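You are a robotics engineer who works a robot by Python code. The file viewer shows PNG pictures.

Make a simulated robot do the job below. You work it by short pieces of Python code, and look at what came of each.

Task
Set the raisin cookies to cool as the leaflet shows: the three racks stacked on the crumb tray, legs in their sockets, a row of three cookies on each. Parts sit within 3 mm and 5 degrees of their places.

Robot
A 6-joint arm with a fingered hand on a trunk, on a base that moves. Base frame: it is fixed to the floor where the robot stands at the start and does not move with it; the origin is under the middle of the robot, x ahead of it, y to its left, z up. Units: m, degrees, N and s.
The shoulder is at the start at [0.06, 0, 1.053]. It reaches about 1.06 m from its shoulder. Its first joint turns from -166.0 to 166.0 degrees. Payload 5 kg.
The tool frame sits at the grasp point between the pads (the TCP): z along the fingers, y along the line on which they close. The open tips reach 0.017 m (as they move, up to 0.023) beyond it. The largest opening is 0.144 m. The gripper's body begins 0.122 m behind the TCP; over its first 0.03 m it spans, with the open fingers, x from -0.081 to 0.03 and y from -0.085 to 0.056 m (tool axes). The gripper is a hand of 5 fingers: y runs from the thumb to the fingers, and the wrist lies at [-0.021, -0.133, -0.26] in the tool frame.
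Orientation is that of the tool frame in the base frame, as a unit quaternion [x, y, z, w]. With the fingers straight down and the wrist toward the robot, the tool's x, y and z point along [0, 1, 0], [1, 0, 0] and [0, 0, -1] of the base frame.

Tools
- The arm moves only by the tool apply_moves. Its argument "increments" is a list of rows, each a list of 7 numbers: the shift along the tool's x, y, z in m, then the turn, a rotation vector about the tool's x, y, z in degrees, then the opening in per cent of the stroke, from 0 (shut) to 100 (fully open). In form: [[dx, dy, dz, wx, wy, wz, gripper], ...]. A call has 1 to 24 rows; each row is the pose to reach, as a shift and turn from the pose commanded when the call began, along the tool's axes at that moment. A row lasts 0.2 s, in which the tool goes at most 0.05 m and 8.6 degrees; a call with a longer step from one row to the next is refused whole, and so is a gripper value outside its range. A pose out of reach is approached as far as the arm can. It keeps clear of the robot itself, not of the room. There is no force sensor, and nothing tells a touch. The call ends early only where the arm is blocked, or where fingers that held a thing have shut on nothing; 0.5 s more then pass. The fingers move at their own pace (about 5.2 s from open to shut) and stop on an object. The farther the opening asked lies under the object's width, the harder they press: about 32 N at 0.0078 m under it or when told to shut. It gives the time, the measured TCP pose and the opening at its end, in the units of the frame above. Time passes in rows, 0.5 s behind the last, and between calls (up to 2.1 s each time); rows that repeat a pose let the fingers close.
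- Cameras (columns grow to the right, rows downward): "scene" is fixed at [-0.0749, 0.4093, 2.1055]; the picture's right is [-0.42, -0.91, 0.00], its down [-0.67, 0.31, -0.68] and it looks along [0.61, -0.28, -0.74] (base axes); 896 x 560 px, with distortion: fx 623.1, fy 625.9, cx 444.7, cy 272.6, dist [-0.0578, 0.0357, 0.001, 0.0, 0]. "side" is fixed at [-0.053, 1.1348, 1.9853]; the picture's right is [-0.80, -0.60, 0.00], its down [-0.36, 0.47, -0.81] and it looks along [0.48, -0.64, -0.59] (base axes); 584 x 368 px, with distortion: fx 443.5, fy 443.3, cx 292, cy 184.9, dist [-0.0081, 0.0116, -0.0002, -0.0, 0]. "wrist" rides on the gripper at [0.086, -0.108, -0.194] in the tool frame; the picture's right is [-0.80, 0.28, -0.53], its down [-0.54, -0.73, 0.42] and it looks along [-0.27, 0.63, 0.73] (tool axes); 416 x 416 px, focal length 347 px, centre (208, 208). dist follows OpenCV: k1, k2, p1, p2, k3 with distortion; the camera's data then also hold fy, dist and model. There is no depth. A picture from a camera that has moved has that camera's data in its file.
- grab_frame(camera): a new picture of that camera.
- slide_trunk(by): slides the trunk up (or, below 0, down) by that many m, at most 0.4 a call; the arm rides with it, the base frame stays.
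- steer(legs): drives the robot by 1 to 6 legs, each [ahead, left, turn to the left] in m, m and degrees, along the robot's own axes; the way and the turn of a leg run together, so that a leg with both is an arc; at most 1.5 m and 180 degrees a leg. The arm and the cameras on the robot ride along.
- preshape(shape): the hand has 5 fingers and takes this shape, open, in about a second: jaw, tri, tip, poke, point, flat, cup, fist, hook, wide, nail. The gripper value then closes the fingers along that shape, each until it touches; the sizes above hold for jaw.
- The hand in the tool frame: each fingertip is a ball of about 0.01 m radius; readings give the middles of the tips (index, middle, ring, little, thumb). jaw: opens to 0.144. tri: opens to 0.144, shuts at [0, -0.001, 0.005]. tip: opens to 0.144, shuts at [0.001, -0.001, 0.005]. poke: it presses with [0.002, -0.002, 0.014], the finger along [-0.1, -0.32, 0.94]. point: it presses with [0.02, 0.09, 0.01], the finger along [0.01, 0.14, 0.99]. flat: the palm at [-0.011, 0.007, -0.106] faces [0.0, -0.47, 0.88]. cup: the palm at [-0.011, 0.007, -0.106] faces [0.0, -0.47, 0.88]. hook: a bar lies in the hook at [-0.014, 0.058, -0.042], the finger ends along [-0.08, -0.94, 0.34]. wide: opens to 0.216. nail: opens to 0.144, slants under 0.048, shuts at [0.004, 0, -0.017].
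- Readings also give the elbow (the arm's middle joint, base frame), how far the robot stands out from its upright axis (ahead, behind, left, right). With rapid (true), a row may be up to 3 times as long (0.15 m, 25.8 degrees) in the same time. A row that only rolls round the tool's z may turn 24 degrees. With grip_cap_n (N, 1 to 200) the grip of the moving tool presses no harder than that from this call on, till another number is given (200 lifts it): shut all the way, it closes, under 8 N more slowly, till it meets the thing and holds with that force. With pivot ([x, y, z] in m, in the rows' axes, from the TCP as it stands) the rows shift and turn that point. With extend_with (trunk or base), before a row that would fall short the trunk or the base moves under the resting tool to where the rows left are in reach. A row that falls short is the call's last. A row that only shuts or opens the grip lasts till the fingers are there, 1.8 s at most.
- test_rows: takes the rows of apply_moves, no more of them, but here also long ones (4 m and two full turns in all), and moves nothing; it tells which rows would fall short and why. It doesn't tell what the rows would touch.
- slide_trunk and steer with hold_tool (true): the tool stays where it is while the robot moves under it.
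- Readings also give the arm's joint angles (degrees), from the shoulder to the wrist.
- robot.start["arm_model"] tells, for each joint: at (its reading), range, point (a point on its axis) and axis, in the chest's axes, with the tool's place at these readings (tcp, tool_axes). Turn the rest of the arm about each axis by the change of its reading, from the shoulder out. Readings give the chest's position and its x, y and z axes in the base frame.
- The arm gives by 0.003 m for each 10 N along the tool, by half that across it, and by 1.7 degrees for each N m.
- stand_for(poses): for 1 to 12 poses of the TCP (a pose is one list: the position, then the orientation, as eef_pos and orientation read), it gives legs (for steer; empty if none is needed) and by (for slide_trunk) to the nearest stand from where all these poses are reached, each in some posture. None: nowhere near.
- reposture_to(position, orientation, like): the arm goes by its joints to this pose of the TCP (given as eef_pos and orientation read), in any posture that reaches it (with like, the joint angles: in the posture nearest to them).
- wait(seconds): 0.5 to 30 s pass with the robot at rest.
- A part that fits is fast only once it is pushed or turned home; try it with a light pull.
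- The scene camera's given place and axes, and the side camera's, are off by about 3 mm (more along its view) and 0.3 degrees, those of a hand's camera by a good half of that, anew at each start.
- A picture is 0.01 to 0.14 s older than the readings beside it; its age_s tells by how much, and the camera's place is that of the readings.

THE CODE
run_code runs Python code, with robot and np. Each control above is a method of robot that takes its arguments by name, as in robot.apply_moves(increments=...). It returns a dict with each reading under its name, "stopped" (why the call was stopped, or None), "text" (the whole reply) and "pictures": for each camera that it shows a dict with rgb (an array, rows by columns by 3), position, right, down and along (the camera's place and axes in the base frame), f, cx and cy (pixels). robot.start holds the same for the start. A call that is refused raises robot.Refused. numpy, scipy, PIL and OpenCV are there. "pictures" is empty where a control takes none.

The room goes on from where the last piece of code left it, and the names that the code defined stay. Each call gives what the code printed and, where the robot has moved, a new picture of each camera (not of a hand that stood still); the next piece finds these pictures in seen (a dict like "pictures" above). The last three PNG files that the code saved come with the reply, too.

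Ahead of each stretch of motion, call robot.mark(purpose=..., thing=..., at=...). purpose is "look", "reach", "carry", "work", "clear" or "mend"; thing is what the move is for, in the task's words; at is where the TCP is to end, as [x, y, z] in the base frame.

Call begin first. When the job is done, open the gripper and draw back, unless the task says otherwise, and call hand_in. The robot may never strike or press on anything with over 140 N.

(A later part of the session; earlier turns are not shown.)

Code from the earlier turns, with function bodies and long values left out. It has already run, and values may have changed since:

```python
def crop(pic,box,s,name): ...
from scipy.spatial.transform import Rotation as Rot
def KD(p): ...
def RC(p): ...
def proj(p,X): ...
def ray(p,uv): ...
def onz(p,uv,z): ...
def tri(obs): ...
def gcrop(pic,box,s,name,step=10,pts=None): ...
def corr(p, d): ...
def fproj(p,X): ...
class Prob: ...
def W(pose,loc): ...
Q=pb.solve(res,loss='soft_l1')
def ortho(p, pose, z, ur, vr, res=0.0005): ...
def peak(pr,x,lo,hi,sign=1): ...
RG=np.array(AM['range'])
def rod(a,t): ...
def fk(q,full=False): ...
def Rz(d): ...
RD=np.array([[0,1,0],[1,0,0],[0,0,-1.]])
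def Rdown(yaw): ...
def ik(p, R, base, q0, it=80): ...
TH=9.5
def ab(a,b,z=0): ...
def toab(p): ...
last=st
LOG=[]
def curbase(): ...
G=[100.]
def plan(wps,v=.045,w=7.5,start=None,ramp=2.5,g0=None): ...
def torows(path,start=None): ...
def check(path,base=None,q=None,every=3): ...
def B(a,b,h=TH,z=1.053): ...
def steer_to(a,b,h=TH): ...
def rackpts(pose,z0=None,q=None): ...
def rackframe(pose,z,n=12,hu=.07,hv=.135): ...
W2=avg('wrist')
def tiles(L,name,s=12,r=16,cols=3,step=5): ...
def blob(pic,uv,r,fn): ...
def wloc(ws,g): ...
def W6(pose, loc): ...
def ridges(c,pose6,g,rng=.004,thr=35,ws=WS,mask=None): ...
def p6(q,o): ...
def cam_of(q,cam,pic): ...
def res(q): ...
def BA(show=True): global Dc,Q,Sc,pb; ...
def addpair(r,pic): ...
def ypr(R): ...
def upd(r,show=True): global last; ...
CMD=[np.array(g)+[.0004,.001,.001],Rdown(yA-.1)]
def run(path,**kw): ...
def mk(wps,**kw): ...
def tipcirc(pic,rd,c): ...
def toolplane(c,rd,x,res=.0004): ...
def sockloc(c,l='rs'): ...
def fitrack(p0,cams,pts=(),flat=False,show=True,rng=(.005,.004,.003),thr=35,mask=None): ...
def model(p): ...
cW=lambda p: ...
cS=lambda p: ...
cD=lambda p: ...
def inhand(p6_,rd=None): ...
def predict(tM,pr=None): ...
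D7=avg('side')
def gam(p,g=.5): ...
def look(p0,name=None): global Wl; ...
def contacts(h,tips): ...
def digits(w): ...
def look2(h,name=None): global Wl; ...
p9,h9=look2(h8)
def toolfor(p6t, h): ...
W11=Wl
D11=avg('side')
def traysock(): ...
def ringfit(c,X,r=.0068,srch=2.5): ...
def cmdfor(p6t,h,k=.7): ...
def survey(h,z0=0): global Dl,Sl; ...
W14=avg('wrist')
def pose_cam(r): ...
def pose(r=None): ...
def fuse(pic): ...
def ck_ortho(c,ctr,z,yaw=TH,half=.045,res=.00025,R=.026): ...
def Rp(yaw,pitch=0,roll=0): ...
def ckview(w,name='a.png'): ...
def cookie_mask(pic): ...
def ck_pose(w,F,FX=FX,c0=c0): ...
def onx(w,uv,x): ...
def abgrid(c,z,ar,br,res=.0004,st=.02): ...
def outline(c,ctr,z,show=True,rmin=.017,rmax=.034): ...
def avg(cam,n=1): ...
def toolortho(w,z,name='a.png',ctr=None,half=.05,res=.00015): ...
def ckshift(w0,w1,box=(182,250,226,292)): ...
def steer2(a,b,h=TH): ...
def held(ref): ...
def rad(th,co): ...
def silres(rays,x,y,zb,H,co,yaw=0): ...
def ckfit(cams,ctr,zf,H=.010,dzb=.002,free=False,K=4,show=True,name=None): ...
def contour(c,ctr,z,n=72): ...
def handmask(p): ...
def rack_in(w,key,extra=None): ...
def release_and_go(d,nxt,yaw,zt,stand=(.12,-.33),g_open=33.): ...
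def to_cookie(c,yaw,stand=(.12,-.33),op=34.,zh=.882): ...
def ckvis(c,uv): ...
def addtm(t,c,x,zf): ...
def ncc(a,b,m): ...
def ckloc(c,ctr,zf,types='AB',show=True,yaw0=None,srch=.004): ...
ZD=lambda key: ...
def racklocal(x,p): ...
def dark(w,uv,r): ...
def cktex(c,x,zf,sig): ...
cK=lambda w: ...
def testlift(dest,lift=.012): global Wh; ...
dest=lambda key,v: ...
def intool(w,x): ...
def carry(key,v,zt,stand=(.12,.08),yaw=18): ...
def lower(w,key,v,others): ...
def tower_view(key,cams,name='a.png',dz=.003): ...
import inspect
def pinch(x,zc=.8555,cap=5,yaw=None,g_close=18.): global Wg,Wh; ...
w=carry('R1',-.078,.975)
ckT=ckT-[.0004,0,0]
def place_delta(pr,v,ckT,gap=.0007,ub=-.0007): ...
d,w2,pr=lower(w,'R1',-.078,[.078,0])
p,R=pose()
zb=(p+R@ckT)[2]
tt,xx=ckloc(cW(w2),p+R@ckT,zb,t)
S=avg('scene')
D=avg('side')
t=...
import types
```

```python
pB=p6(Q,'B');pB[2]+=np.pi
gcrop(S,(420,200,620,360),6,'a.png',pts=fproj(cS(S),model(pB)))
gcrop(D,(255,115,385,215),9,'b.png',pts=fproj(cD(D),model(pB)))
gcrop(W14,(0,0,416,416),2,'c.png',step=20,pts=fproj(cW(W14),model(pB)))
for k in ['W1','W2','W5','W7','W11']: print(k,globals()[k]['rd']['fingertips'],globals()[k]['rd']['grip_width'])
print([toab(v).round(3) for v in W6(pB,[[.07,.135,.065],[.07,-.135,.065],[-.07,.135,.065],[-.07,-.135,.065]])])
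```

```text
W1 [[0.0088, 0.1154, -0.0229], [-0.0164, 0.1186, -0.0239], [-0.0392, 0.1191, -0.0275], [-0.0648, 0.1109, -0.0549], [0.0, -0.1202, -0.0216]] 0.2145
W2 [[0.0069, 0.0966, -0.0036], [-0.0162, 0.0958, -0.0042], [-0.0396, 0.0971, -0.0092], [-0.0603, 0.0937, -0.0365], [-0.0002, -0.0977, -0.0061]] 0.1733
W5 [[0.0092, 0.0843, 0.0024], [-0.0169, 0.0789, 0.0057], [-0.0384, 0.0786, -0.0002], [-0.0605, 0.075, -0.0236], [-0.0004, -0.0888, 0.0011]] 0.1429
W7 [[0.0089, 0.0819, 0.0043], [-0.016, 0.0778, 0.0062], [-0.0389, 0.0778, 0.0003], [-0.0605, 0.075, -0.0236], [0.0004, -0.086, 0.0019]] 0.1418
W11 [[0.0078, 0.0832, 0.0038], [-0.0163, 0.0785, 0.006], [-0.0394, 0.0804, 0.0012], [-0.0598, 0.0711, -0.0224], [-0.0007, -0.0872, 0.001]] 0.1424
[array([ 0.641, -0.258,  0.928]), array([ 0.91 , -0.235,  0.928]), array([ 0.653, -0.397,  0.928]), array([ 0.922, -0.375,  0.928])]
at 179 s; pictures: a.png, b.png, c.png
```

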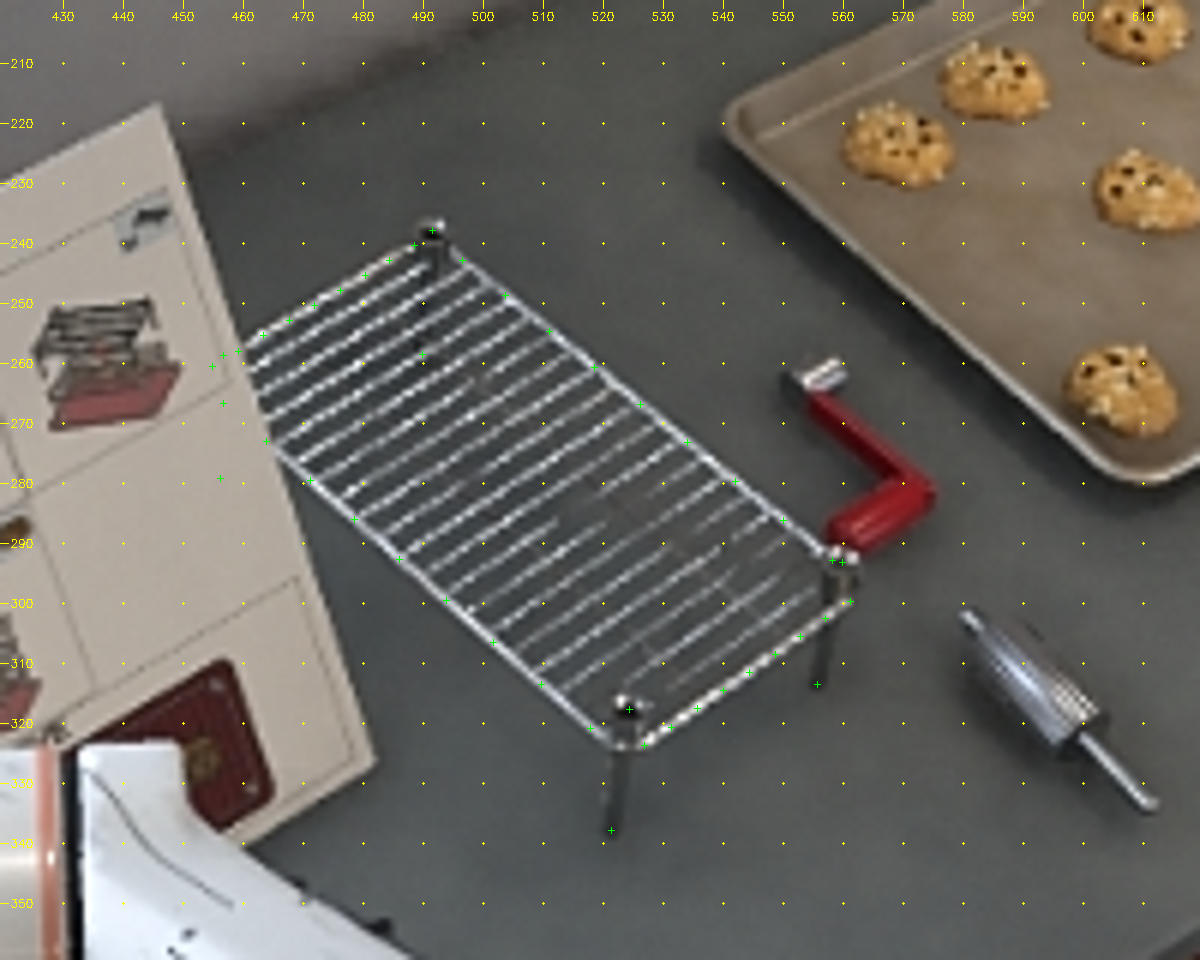

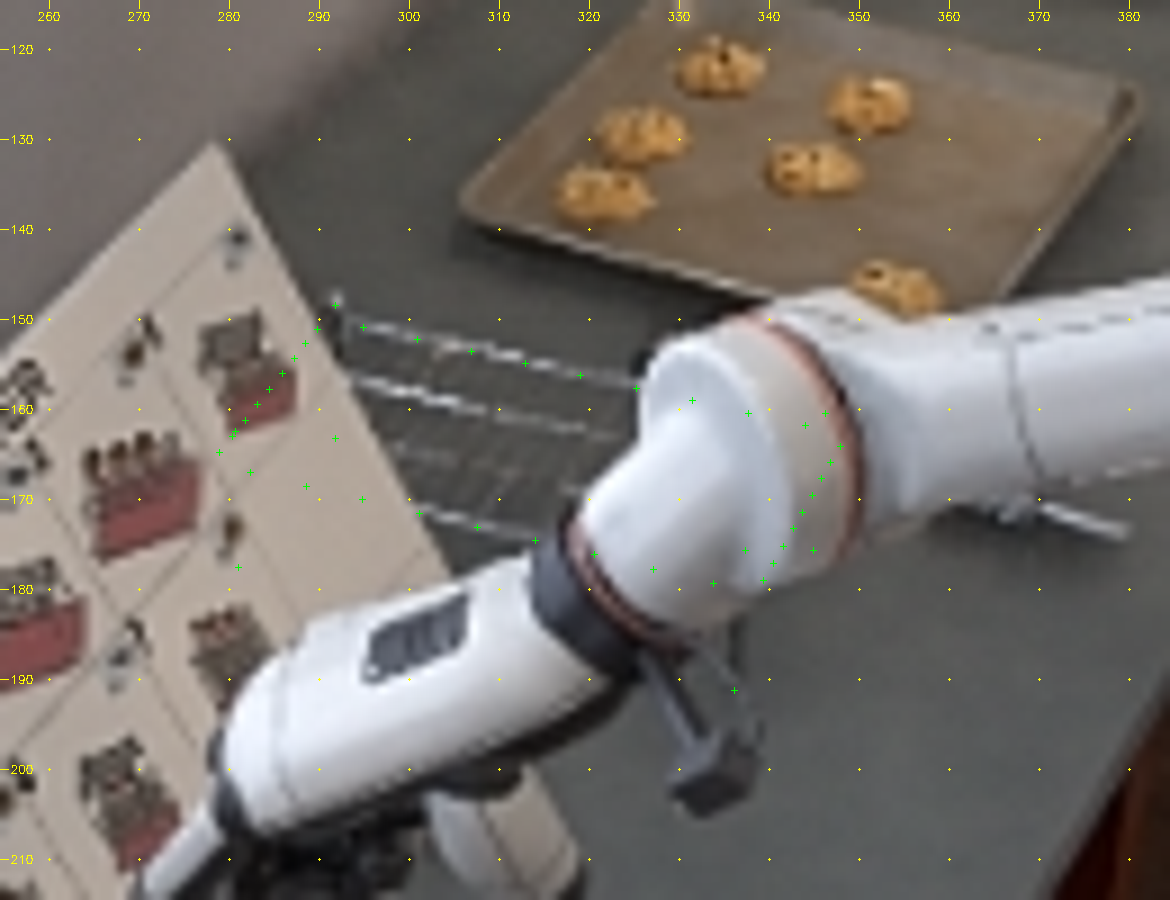

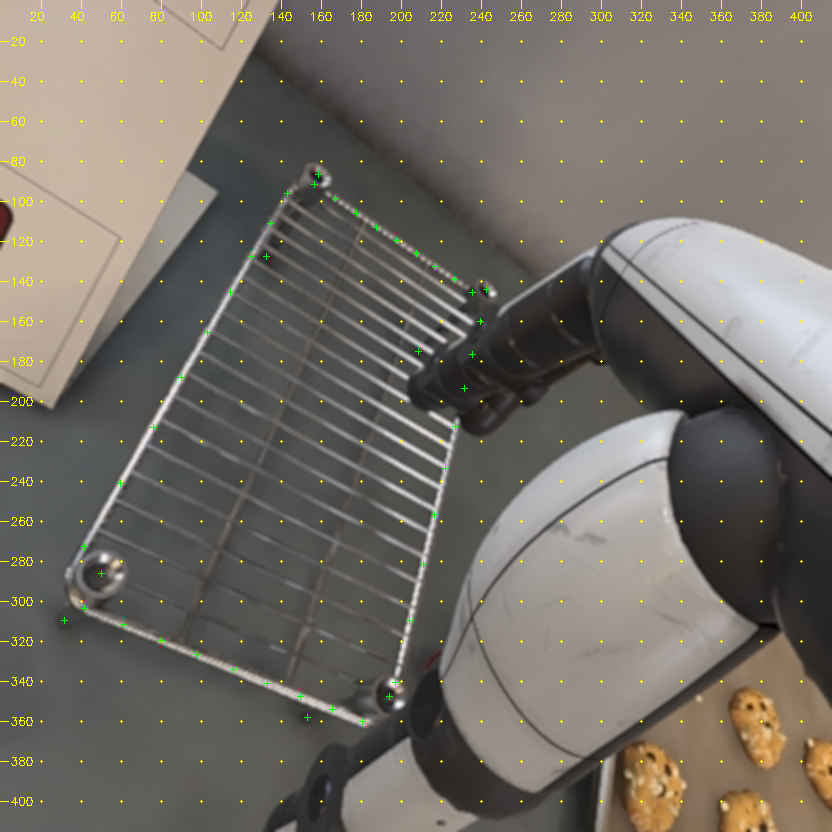

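```python
LT,e=tri([(cS(S),(446,216.5)),(cD(D),(278,130.3))]);print(toab(LT),e)
LB,e=tri([(cS(S),(482.3,326.3)),(cW(W14),(26,203.5))]);print(toab(LB),e)
print(fproj(cW(W14),[LB+(LT-LB)*s for s in (0,.3,.5,.6,.7)]))
loc=lambda X,p:(np.array(X)-[p[0],p[1],p[3]])@Rz(np.degrees(p[2]))
for s in (0,.2,.4,.6,.8,1): print(loc(LB+(LT-LB)*s,pB).round(4))
print('foot',loc(onz(cW(W14),(108,95),.865),pB))
yawB=np.degrees(pB[2]);gB=W6(pB,[-.001,.012,.051])[0];print(yawB,toab(gB))
for st in [(.12,-.33,TH),(.12,-.45,TH),(.12,-.55,TH),(.12,-.65,TH),(.12,-.75,TH)]:
    q=np.array(last['joint angles'],float)
    p0=ab(.63,st[1]+.08,1.0);
    for s in np.linspace(0,1,15):
        q,e=ik(p0+(gB-p0)*s,Rp(30+(yawB-30)*s,-3),B(st[0],st[1]),q)
    print(st,q.round(0),e)
```

```text
[ 0.8864 -0.2001  1.1252] [0.0002, 0.0002]
[ 0.7336 -0.2064  0.8662] [0.0003, 0.0003]
[[ 26.1273 203.2531]
 [ 69.2019 126.9056]
 [102.6426  67.6338]
 [121.0695  34.973 ]
 [140.7945   0.0116]]
[0.1134 0.0388 0.003 ]
[0.1121 0.0082 0.0548]
[ 0.1108 -0.0223  0.1066]
[ 0.1096 -0.0529  0.1584]
[ 0.1083 -0.0835  0.2102]
[ 0.107  -0.1141  0.262 ]
foot [ 0.1078 -0.152   0.0019]
104.25040603382305 [ 0.7697 -0.3182  0.9141]
(0.12, -0.33, 9.5) [  12.   38.    0.   77.    9.   97. -148.] 1.9245828401991105e-06
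(0.12, -0.45, 9.5) [   1.   36.    0.   81.   16.   87. -138.] 1.851777559879705e-06
(0.12, -0.55, 9.5) [  -8.   37.    0.   79.   21.   81. -128.] 3.085374656491624e-06
(0.12, -0.65, 9.5) [ -17.   40.    0.   73.   23.   76. -119.] 7.441805051798648e-06
(0.12, -0.75, 9.5) [ -25.   47.    0.   62.   22.   74. -108.] 7.166970543895255e-08
at 179 s; pictures: none, as the robot has not moved
```

```python
for k in ['W5','W6_','W7','W10','W11','W12','Wl']:
    rd=globals()[k]['rd'];print(k,rd['t'],rd['grip_width'],ypr(pose(rd)[1]).round(1),toab(pose(rd)[0]).round(4))
for k,z in (('W11',.895),('W12',.871)):
    ww=globals()[k];pp=fitrack([.7307,.6109,.16,z,0,0],[cW(ww)]);hh=inhand(pp,ww['rd']);contacts(hh,ww['rd']['fingertips'])
gcrop(gam(W11,.7),(0,0,416,416),3,'a.png',step=20)
gcrop(gam(W2,.7),(0,0,416,416),3,'b.png',step=20)
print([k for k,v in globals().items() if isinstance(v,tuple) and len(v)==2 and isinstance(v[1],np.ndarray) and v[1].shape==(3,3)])
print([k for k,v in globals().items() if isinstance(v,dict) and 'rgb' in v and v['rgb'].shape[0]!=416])
```

```text
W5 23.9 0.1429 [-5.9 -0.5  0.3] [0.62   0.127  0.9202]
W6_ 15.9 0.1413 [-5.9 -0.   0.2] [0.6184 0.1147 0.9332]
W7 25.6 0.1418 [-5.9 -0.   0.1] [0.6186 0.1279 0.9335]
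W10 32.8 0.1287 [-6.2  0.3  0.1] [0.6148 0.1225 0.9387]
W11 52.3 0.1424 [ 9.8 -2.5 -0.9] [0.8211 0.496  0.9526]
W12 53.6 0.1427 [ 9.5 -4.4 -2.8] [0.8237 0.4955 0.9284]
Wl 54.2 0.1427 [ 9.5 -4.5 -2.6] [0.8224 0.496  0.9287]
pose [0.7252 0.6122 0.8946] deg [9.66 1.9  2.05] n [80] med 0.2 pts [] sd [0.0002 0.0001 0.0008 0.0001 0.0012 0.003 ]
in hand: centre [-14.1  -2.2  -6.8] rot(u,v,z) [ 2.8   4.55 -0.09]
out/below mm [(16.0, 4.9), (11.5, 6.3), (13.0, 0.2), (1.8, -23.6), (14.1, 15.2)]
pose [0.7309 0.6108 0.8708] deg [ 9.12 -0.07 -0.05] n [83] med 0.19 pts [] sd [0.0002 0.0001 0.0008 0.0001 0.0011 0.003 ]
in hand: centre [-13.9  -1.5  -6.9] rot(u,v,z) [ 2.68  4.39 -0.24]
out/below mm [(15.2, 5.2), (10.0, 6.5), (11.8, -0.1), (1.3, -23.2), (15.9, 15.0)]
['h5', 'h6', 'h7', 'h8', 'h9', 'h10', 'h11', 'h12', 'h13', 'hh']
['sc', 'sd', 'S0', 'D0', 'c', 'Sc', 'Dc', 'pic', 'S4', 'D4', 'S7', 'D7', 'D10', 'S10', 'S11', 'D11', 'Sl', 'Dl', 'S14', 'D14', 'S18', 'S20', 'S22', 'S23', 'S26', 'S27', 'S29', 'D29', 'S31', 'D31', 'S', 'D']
at 179 s; pictures: a.png, b.png
```

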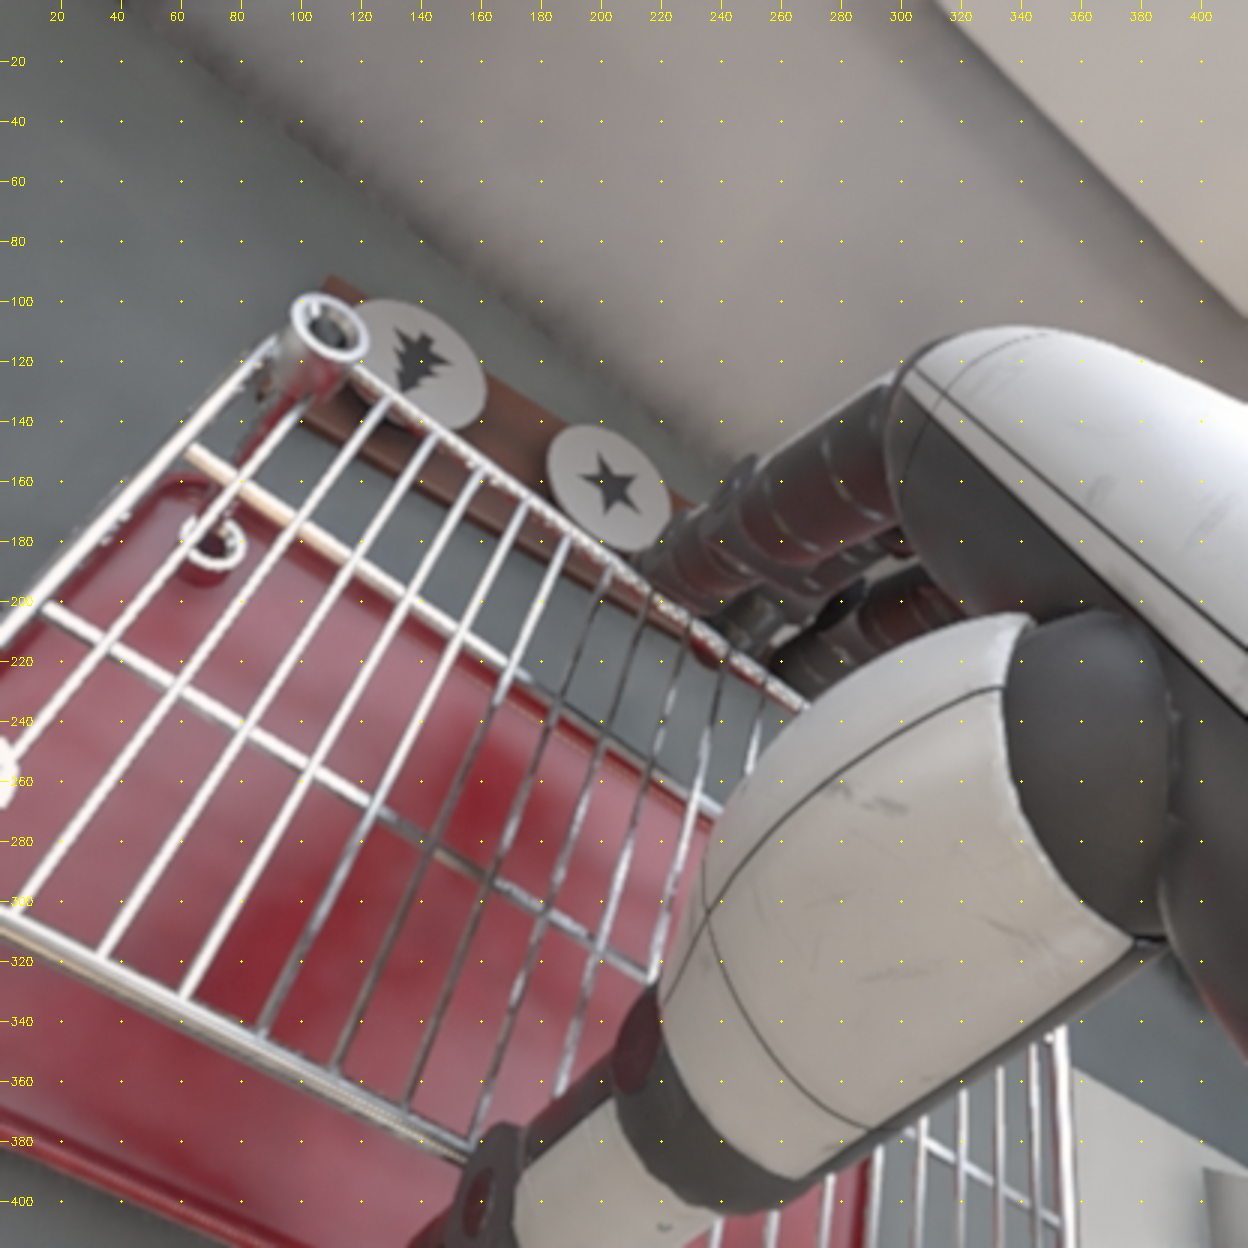

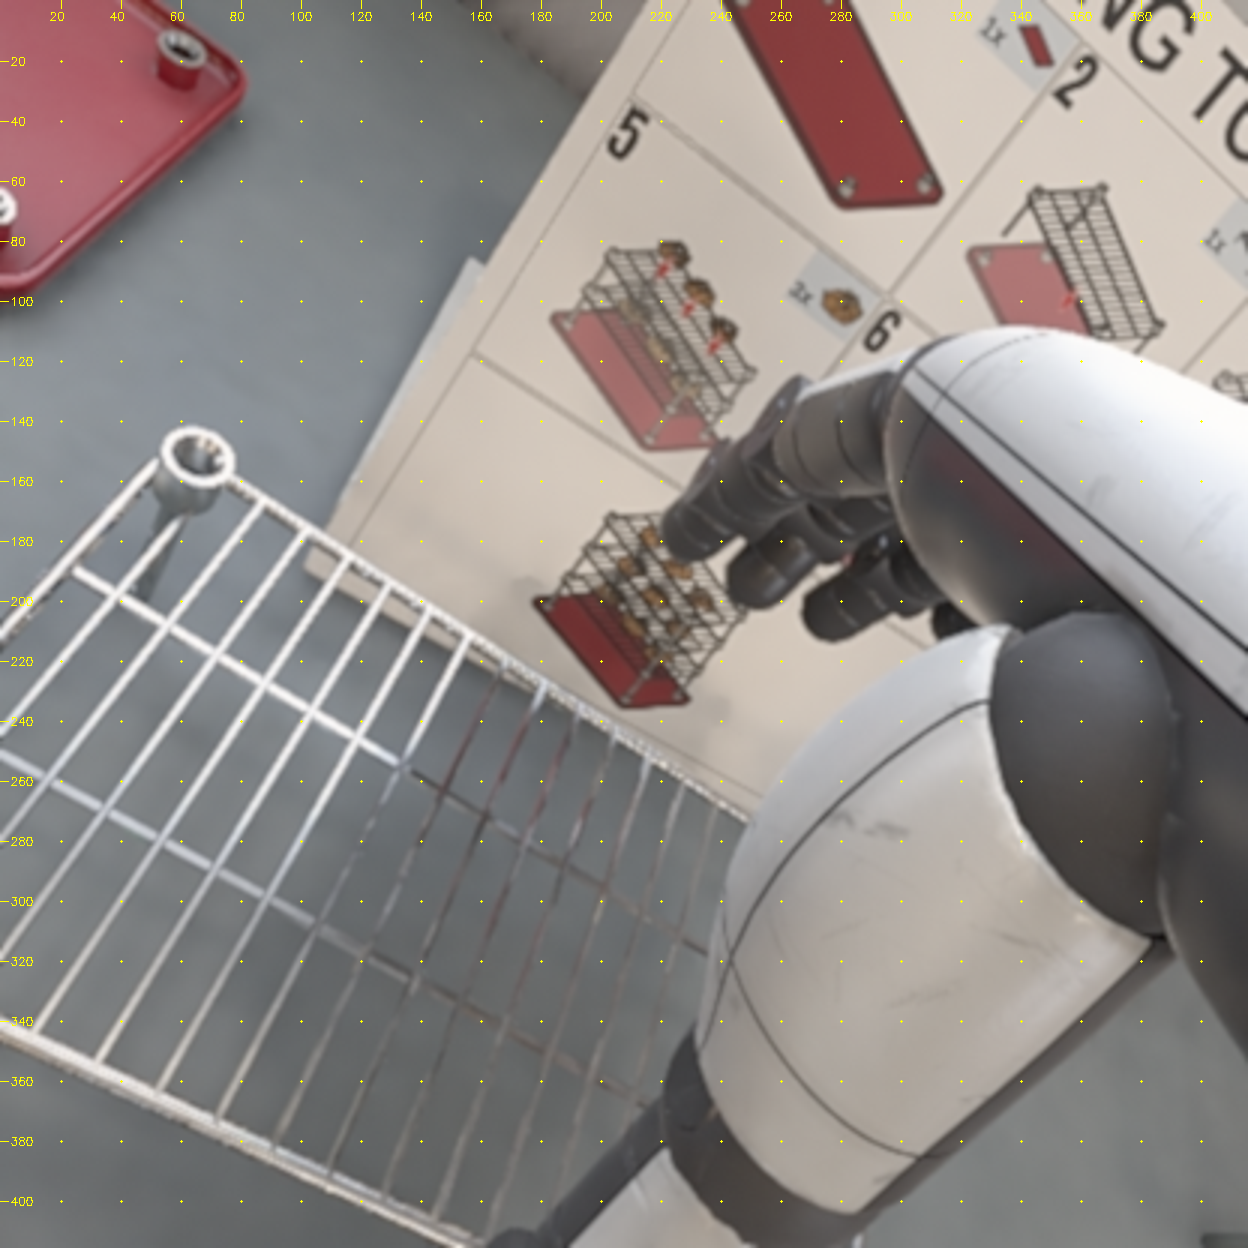

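```python
for k in ['h5','h6','h7','h8','h9','h10','h11','h12','h13']:
    t_,M_=globals()[k];print(k,(t_*1e3).round(1),Rot.from_matrix(RD@M_).as_rotvec(degrees=True).round(2))
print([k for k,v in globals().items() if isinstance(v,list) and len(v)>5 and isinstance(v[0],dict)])
for k in ['S7','S10','S11','Sl']: print(k,globals()[k].get('rd',{}).get('t'))
c=fproj(cD(D11),[.73,.61,.97])[0].astype(int);gcrop(gam(D11,.7),(c[0]-55,c[1]-70,c[0]+65,c[1]+45),9,'a.png')
c=fproj(cD(D7),[.59,.22,.97])[0].astype(int);gcrop(gam(D7,.7),(c[0]-55,c[1]-70,c[0]+65,c[1]+45),9,'b.png');
```

```text
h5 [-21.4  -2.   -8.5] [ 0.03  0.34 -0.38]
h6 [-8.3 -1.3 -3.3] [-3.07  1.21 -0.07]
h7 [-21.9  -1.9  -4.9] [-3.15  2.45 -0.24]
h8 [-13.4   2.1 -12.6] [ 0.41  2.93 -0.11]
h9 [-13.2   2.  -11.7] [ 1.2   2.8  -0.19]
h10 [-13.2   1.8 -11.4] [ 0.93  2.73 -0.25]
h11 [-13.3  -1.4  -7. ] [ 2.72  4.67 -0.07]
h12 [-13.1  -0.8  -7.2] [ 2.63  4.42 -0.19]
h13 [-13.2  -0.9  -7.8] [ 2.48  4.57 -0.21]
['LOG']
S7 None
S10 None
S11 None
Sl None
at 179 s; pictures: a.png, b.png
```

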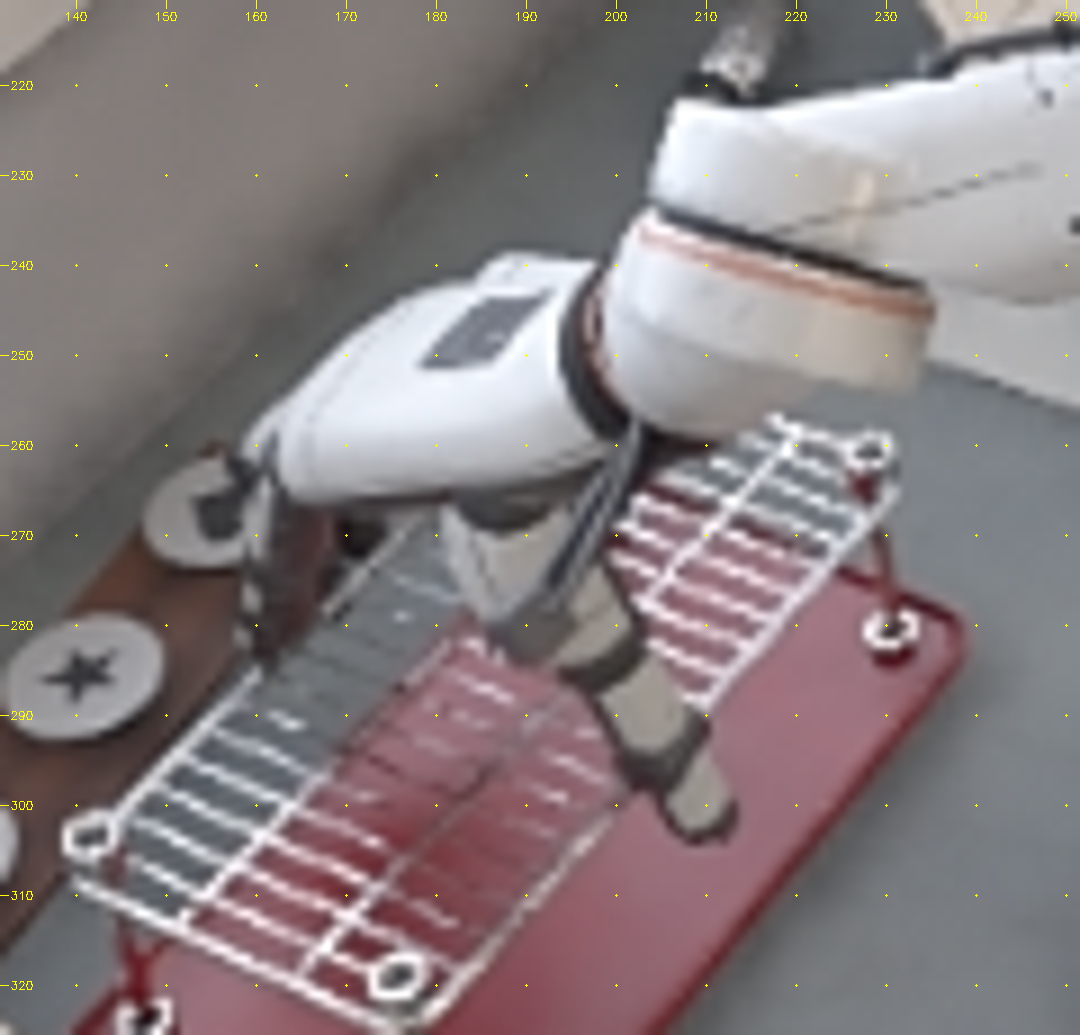

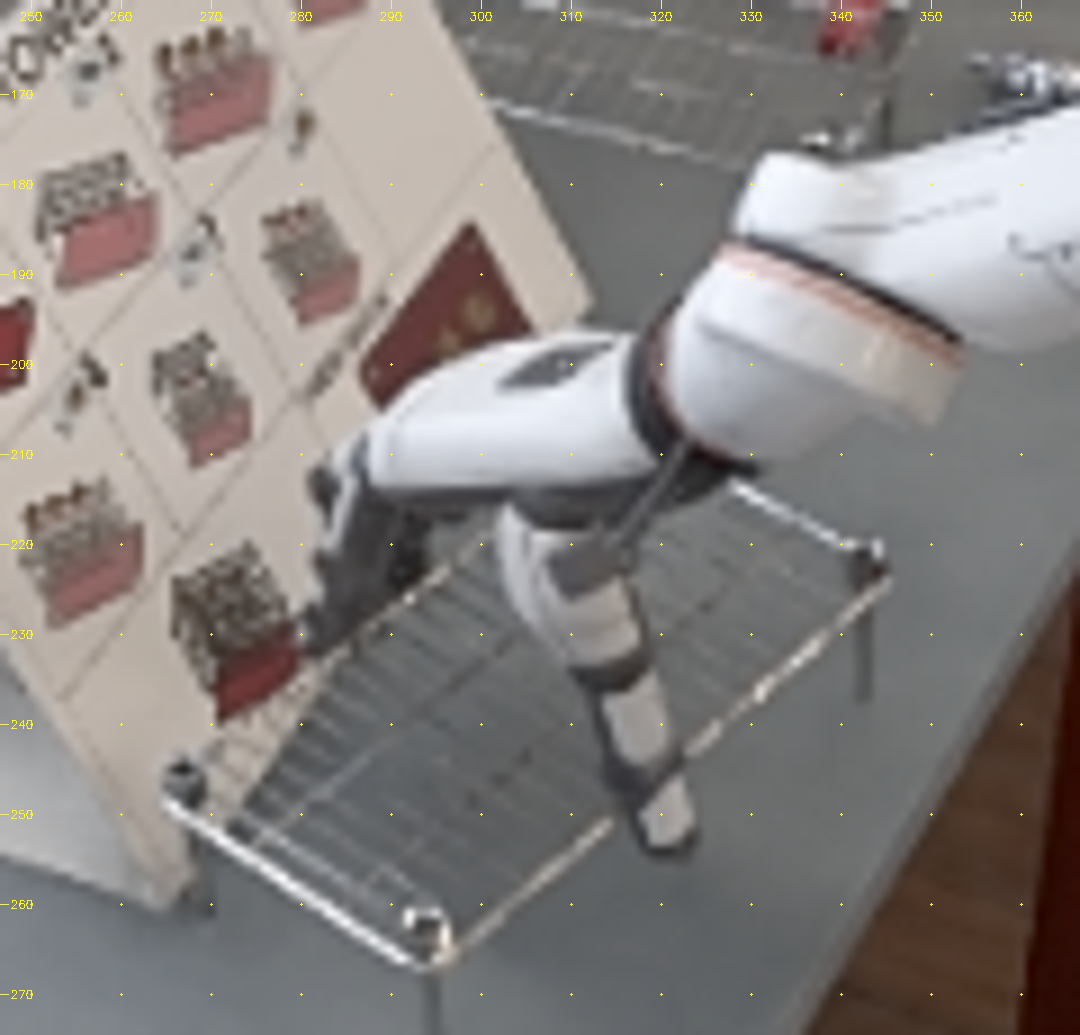

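```python
for r in LOG:
    if r.get('t',999)<60:
        f=np.array(r['fingertips']);print(r['t'],r['shape'],toab(r['eef_pos']).round(3),'w',r['grip_width'],'y',(f[:,1]*1e3).round(1),'z',(f[:,2]*1e3).round(1))
print([k for k in LOG[5].keys()])
```

```text
1.4 jaw [ 0.381 -0.235  1.084] w 0.1439 y [ 80.4  82.5  83.4  79.6 -83.2] z [  5.1   5.9   0.6 -26.1   3.3]
2.4 wide [ 0.381 -0.234  1.084] w 0.2145 y [ 115.4  118.6  119.1  110.9 -120.2] z [-22.9 -23.9 -27.5 -54.9 -21.6]
5.9 wide [0.61  0.128 0.984] w 0.1733 y [ 96.6  95.8  97.1  93.7 -97.7] z [ -3.6  -4.2  -9.2 -36.5  -6.1]
8.2 wide [0.609 0.134 0.925] w 0.1553 y [ 84.4  83.3  84.6  78.1 -77.7] z [  2.1   3.2  -1.2 -25.1   2.4]
9.6 wide [0.609 0.149 1.006] w 0.1268 y [ 72.6  77.3  76.7  75.1 -72.2] z [  5.8   4.9   0.1 -24.    4.3]
14.3 wide [0.619 0.114 0.923] w 0.1416 y [ 82.8  77.9  79.1  76.7 -85.4] z [  3.4   4.8   0.  -24.8   2. ]
15.9 wide [0.618 0.115 0.933] w 0.1413 y [ 82.6  78.7  79.1  76.7 -85.4] z [  4.2   4.9   0.  -24.8   2. ]
17.4 wide [0.618 0.114 0.943] w 0.1413 y [ 81.3  78.7  79.1  76.7 -85.4] z [  5.2   4.9   0.  -24.8   2. ]
23.9 wide [0.62  0.127 0.92 ] w 0.1429 y [ 84.3  78.9  78.6  75.  -88.8] z [  2.4   5.7  -0.2 -23.6   1.1]
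25.6 wide [0.619 0.128 0.933] w 0.1418 y [ 81.9  77.8  77.8  75.  -86. ] z [  4.3   6.2   0.3 -23.6   1.9]
29.9 wide [0.615 0.121 0.922] w 0.137 y [ 79.7  75.9  79.8  69.5 -83.8] z [  3.6   4.6  -0.6 -20.7   1.1]
30.9 wide [0.615 0.122 0.922] w 0.1373 y [ 80.5  75.9  79.7  69.5 -83.9] z [  3.5   4.6   0.9 -20.7   1.6]
32.8 wide [0.615 0.122 0.938] w 0.1287 y [ 77.   74.3  77.1  69.5 -80.9] z [  5.3   5.    1.1 -20.7   3.3]
37.6 wide [0.617 0.121 0.918] w 0.1315 y [ 84.2  79.8  82.   78.1 -79. ] z [  3.1   4.4  -0.4 -25.8   1.9]
39.1 wide [0.617 0.12  0.93 ] w 0.1503 y [ 81.4  83.3  79.5  78.6 -85. ] z [  3.6   5.3  -0.2 -25.6   1. ]
42.8 wide [0.615 0.12  0.915] w 0.1365 y [ 86.4  81.4  82.5  78.6 -82.7] z [  2.3   5.    0.  -25.6   2.3]
43.3 wide [0.615 0.12  0.915] w 0.152 y [ 86.4  82.   82.3  78.6 -84.1] z [  2.3   4.1   0.3 -25.6   1. ]
44.0 wide [0.615 0.122 0.916] w 0.1363 y [ 85.4  77.9  82.3  78.6 -80.2] z [  2.    5.3   0.3 -25.6   2.9]
44.8 wide [0.616 0.122 0.916] w 0.1366 y [ 85.4  79.5  83.1  78.6 -81.4] z [  2.    4.5   0.6 -25.6   0.9]
46.1 wide [0.614 0.122 0.925] w 0.1366 y [ 85.4  79.5  82.3  78.6 -81.4] z [  2.    4.5   0.6 -25.6   0.9]
48.3 wide [0.615 0.162 0.99 ] w 0.138 y [ 85.1  80.1  82.6  78.6 -83.5] z [  2.6   6.8   0.8 -25.6   1.6]
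52.3 wide [0.821 0.496 0.953] w 0.1424 y [ 83.2  78.5  80.4  71.1 -87.2] z [  3.8   6.    1.2 -22.4   1. ]
53.6 wide [0.824 0.496 0.928] w 0.1427 y [ 83.2  77.8  79.9  71.1 -88.2] z [  3.8   5.8   0.4 -22.4   0.9]
54.2 wide [0.823 0.495 0.929] w 0.1427 y [ 84.3  77.8  79.9  71.1 -88.2] z [  4.    5.8   0.4 -22.4   0.9]
58.7 wide [0.62 0.19 1.01] w 0.1366 y [ 80.3  83.5  84.   81.2 -83.8] z [  4.    4.7  -0.5 -27.5   2.3]
['stopped', 'text', 't', 'eef_pos', 'orientation', 'grip_width', 'shape', 'fingertips', 'joint angles', 'elbow', "joints allow a turn about the tool's z of", 'trunk travel left (down, up)', 'robot x, y, heading', 'stands out', 'chest position', 'chest axes', 'cam']
at 179 s; pictures: none, as the robot has not moved
```

```python
LBl=ab(.715,.222,.866)
def leafdist(P):
    e1=LT-LB;e2=LBl-LB;n1=np.linalg.norm(e1);e1=e1/n1;e2=e2-e1*(e2@e1);n2=np.linalg.norm(e2);e2/=n2
    X=P-LB;a=np.clip(X@e1,0,n1);b=np.clip(X@e2,0,n2);return np.linalg.norm(X-np.outer(a,e1)-np.outer(b,e2),axis=1)
def handpts(g):
    yt=np.interp(g,[60,67,77,100],[.083,.085,.0966,.119]);zt=np.interp(g,[60,67,77,100],[.006,.004,-.004,-.023])
    P=[[x,y,z] for x in np.linspace(-.072,.02,8) for y,z in zip(np.interp(np.linspace(0,1,10),[0,.15,.6,1],[yt+.005,yt+.013,max(yt+.017,.104),.09]),np.linspace(zt+.01,-.11,10))]
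    P+=[[0,-yt-.012,zt],[0,-yt,zt+.012],[.11,-.108,-.194],[.086,-.085,-.175]]
    return np.array(P)
tt=np.linspace(-1,1,15)
RACK=np.r_[[[s*.072,t*.137,.065] for s in(-1,1) for t in tt],[[t*.072,s*.137,.065] for s in(-1,1) for t in tt],[[a*.064,b*.129,z] for a in(-1,1) for b in(-1,1) for z in (0,.03,.08)]]
def clear(path,h=None):
    o=[]
    for p,R,g in path:
        dh=leafdist(p+handpts(g)@R.T).min();dr=leafdist(W6(predict(h,(p,R)),RACK)).min() if h else 1
        o.append((round(dh*1e3),round(dr*1e3)) if h else round(dh*1e3))
    print(o)
RB=Rp(yawB,-3);hB=W6(pB,[-.008,.013,.051+.036])[0];gB0=W6(pB,[-.008,.013,.050])[0];gB=W6(pB,[-.001,.013,.050])[0]
st=(ab(.63,-.25,1.0),Rp(30,-1.2))
pa=plan([(ab(.72,-.325,.985),Rp(85,-3),80),(hB,RB,75)],start=st,g0=100);clear(pa);q=check(pa,B(.12,-.33),every=4)
pb=plan([(gB0,None,None),(gB,None,67)],start=(hB,RB),g0=75,v=.012);clear(pb);q=check(pb,B(.12,-.33),q,every=10)
pc=plan([(gB+[0,0,.012],None,None),(ab(.72,-.325,.95),Rp(92,-3),None),(ab(.63,-.23,.985),Rp(9.5,-3),None)],start=(gB,RB),g0=50,v=.03,w=7);clear(pc,h9);q=check(pc,B(.12,-.33),q,every=2)
print(toab(onz(cS(S),(595,316),.878)),toab(onz(cS(S),(566,285),.873)))
```

```text
[63, 62, 60, 57, 53, 47, 41, 34, 26, 17, 13, 10]
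0 [ 0.633 -0.257  1.   ] [  0. -15.   0. 131.  20.  36. -54.] dq 9 e 0.0
1 [ 0.639 -0.269  1.   ] [  5. -12.   0. 129.  27.  41. -70.] dq 16 e 0.0
2 [ 0.649 -0.283  0.999] [  9.  -8.   0. 125.  30.  48. -85.] dq 15 e 0.0
4 [ 0.672 -0.305  0.995] [  14.    2.    0.  116.   29.   62. -107.] dq 10 e 0.0
8 [ 0.731 -0.326  0.98 ] [  15.   23.    0.   91.   15.   89. -136.] dq 7 e 0.0
11 [ 0.769 -0.325  0.95 ] [  13.   36.    0.   75.    6.  102. -148.] dq 3 e 0.0
[10, 11, 11, 11, 13, 12]
0 [ 0.769 -0.325  0.946] [  13.   37.    0.   75.    7.  101. -148.] dq 1 e 0.0
5 [ 0.769 -0.318  0.913] [  12.   38.    0.   77.    9.   97. -148.] dq 0 e 0.0
[(11, 39), (16, 43), (29, 52), (37, 59), (45, 67), (53, 75), (61, 83), (68, 90), (73, 97), (77, 101), (80, 104), (80, 105), (79, 101), (76, 90), (72, 78), (69, 69), (68, 64)]
0 [ 0.769 -0.318  0.924] [  12.   37.    0.   77.    9.   98. -148.] dq 1 e 0.0
2 [ 0.728 -0.325  0.947] [  14.   26.    0.   91.   15.   90. -141.] dq 9 e 0.0
4 [ 0.698 -0.321  0.958] [  16.   16.    0.  104.   23.   78. -131.] dq 6 e 0.0
6 [ 0.674 -0.315  0.967] [  16.    7.    0.  114.   29.   67. -119.] dq 6 e 0.0
8 [ 0.654 -0.306  0.974] [  14.   -2.    0.  123.   34.   55. -105.] dq 7 e 0.0
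10 [ 0.639 -0.292  0.98 ] [ 10. -10.   0. 130.  35.  43. -86.] dq 11 e 0.0
12 [ 0.63  -0.273  0.983] [  2. -15.   0. 135.  25.  30. -55.] dq 18 e 0.0
13 [ 0.628 -0.26   0.984] [ -3. -17.   0. 136.  11.  26. -31.] dq 24 e 0.0
14 [ 0.628 -0.246  0.985] [ -8. -18.   0. 137. -10.  24.  -1.] dq 29 e 0.0
15 [ 0.629 -0.236  0.985] [-12. -17.   0. 136. -24.  26.  18.] dq 19 e 0.0
16 [ 0.63  -0.23   0.985] [-14. -17.   0. 136. -31.  27.  26.] dq 8 e 0.0
[ 0.5911 -0.4555  0.878 ] [ 0.7141 -0.4688  0.873 ]
at 179 s; pictures: none, as the robot has not moved
```

```python
robot.mark(purpose='reach',thing='second rack',at=gB.tolist())
steer2(.06,-.33)
Wlf=avg('wrist')
upd(robot.preshape(shape='wide'));G[0]=100.
pa=mk([(ab(.72,-.327,.985),Rp(85,-3),78),(hB+ab(0,-.002,0),RB,75)]);clear(pa);check(pa,every=4);run(pa)
print(last['fingertips'])
w=avg('wrist');WB1=w
gcrop(gam(w,.7),(0,0,416,416),3,'a.png',step=20,pts=np.r_[fproj(cW(w),model(pB)),fproj(cW(w),[LB+(LT-LB)*s for s in (0,.1,.2,.3,.4,.5)])]);
```

```text
t 182.0 stop None pos [ 0.6024 -0.1489  0.9982] read-pos [0.3 0.1 0.8] ypr [29.88 -1.38  0.04] w 0.0452 q [ -2. -16.   0. 132.  16.  33. -45.] base [0.1089, -0.3141, 8.9]
t 182.9 stop None pos [ 0.6029 -0.1492  0.9986] read-pos [0.3 0.1 0.8] ypr [29.99 -1.36 -0.02] w 0.2058 q [ -2. -16.   0. 132.  16.  33. -45.] base [0.1089, -0.3141, 8.9]
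[106, 96, 84, 74, 64, 55, 46, 37, 29, 21, 15, 12]
0 [ 0.578 -0.253  0.998] [  0. -14.   0. 131.  21.  35. -54.] dq 10 e 0.0
1 [ 0.594 -0.267  0.998] [  4.  -9.   0. 127.  27.  40. -70.] dq 16 e 0.0
4 [ 0.654 -0.305  0.994] [  13.    8.    0.  109.   29.   63. -106.] dq 9 e 0.0
8 [ 0.732 -0.329  0.98 ] [  14.   33.    0.   76.   13.   94. -133.] dq 9 e 0.0
11 [ 0.769 -0.327  0.95 ] [  12.   48.    0.   55.    3.  110. -147.] dq 4 e 0.0
t 186.6 stop None pos [ 0.814  -0.1976  0.951 ] read-pos [-0.3  0.9 -0.1] ypr [104.08  -2.91   0.11] w 0.1619 q [  12.   48.    0.   55.    2.  110. -147.] base [0.1089, -0.3141, 8.9]
miss mm [ 1.2 -1.8  0.8] deg [-0.11  0.09 -0.16]
[[0.0092, 0.091, -0.0012], [-0.0159, 0.0905, 0.0007], [-0.0389, 0.092, -0.0051], [-0.0606, 0.089, -0.0334], [-0.0002, -0.0918, -0.0024]]
at 187 s; pictures: scene, wrist, side, a.png
```

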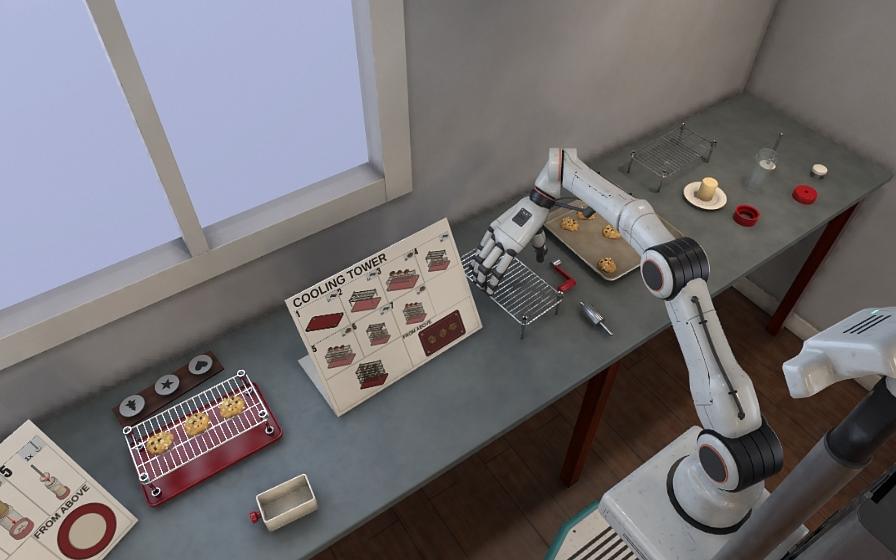

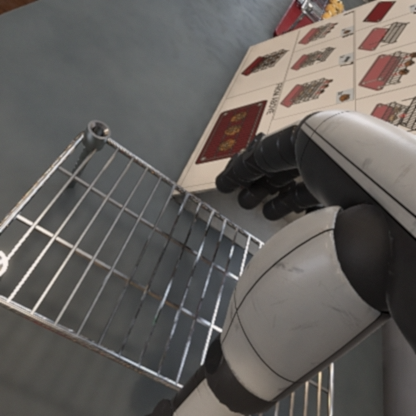

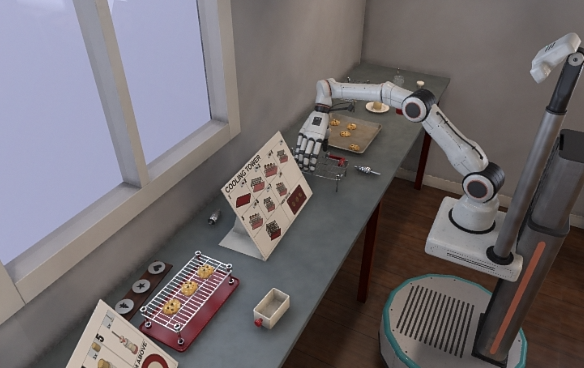

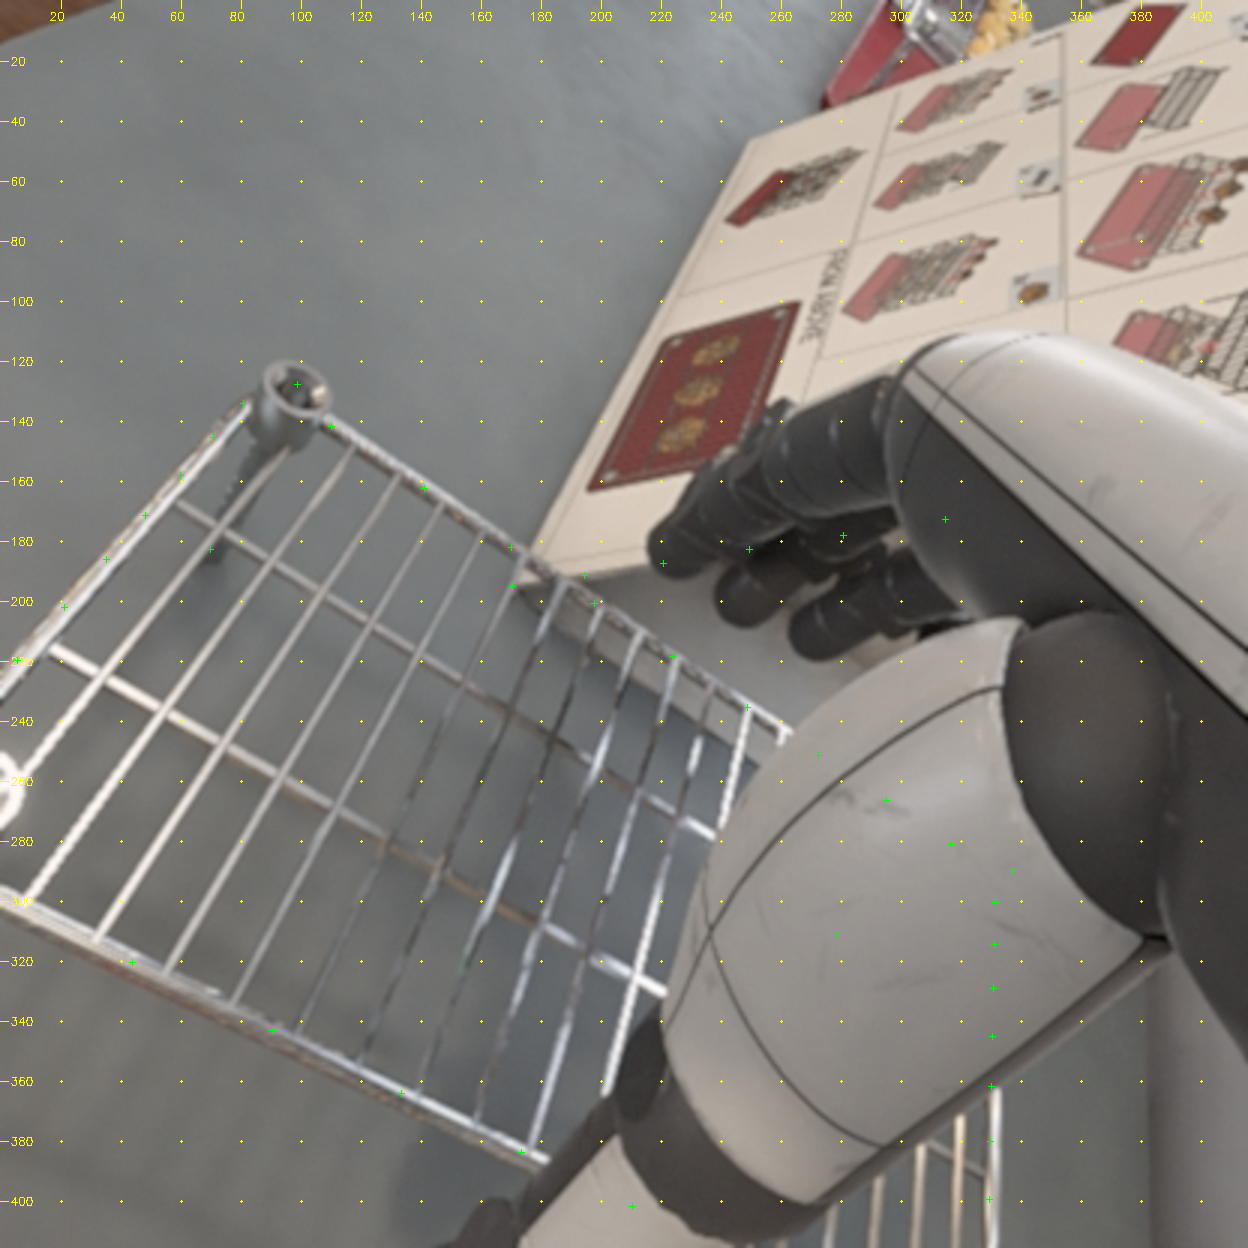

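```python
pBw=fitrack(pB,[cW(w)],flat=True,thr=25)
p,R=pose();print('tcp in rack',loc(p,pBw))
miss=p-CMD[0]
corr=-.6*miss
RB=Rp(np.degrees(pBw[2])+.1,-2.5)
g1=W6(pBw,[-.0045,.0135,.078])[0]+corr;g2=W6(pBw,[-.004,.0135,.056])[0]+corr;g3=W6(pBw,[-.001,.0135,.049])[0]+corr
pb=mk([(g1,RB,None),(g2,None,None),(g3,None,73)],v=.010);clear(pb)
pb+=[(g3,RB,67.),(g3,RB,50.),(g3,RB,50.)]
run(pb,grip_cap_n=6)
print(last['fingertips'])
pp,h=look2(inhand(pBw),'a.png');print(pp-pBw)
```

```text
pose [ 0.8243 -0.1844  0.8633] deg [104.14   0.04  -0.01] n [75] med 0.19 pts [] sd [0.0001 0.0002 0.0009 0.0002 0.0015 0.001 ]
tcp in rack [-0.0103  0.0133  0.0876]
[10, 8, 7, 7, 7, 7]
t 189.6 stop None pos [ 0.8111 -0.1898  0.9146] read-pos [0.2 0.8 0. ] ypr [104.08  -2.54  -0.1 ] w 0.1423 q [  11.   48.    0.   59.    5.  104. -146.] base [0.1089, -0.3141, 8.9]
miss mm [ 0.3 -2.2  2.7] deg [ 0.07 -0.09 -0.16]
[[0.0086, 0.0875, 0.0019], [-0.0162, 0.0775, 0.0057], [-0.0388, 0.0816, -0.0004], [-0.0599, 0.0724, -0.0232], [-0.0003, -0.0858, 0.0018]]
in hand: centre [-14.2   2.6 -13.7] rot(u,v,z) [0.14 2.54 0.06]
Traceback (most recent call last):
  File "code86", line 11, in <module>
    pp,h=look2(inhand(pBw),'a.png');print(pp-pBw)
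         ~~~~~^^^^^^^^^^^^^^^^^^^^^
  File "code28", line 6, in look2
    Wl=avg('wrist',3);Wl['rd']=last;c=cW(Wl);best=None
                                      ~~^^^^
  File "code16", line 30, in <lambda>
    cW=lambda p:corr(p,Q['W']);cS=lambda p:corr(p,Q['S']);cD=lambda p:corr(p,Q['D'])
                ~~~~^^^^^^^^^^
TypeError: 'numpy.ndarray' object is not callable
at 190 s; pictures: scene, wrist, side
```

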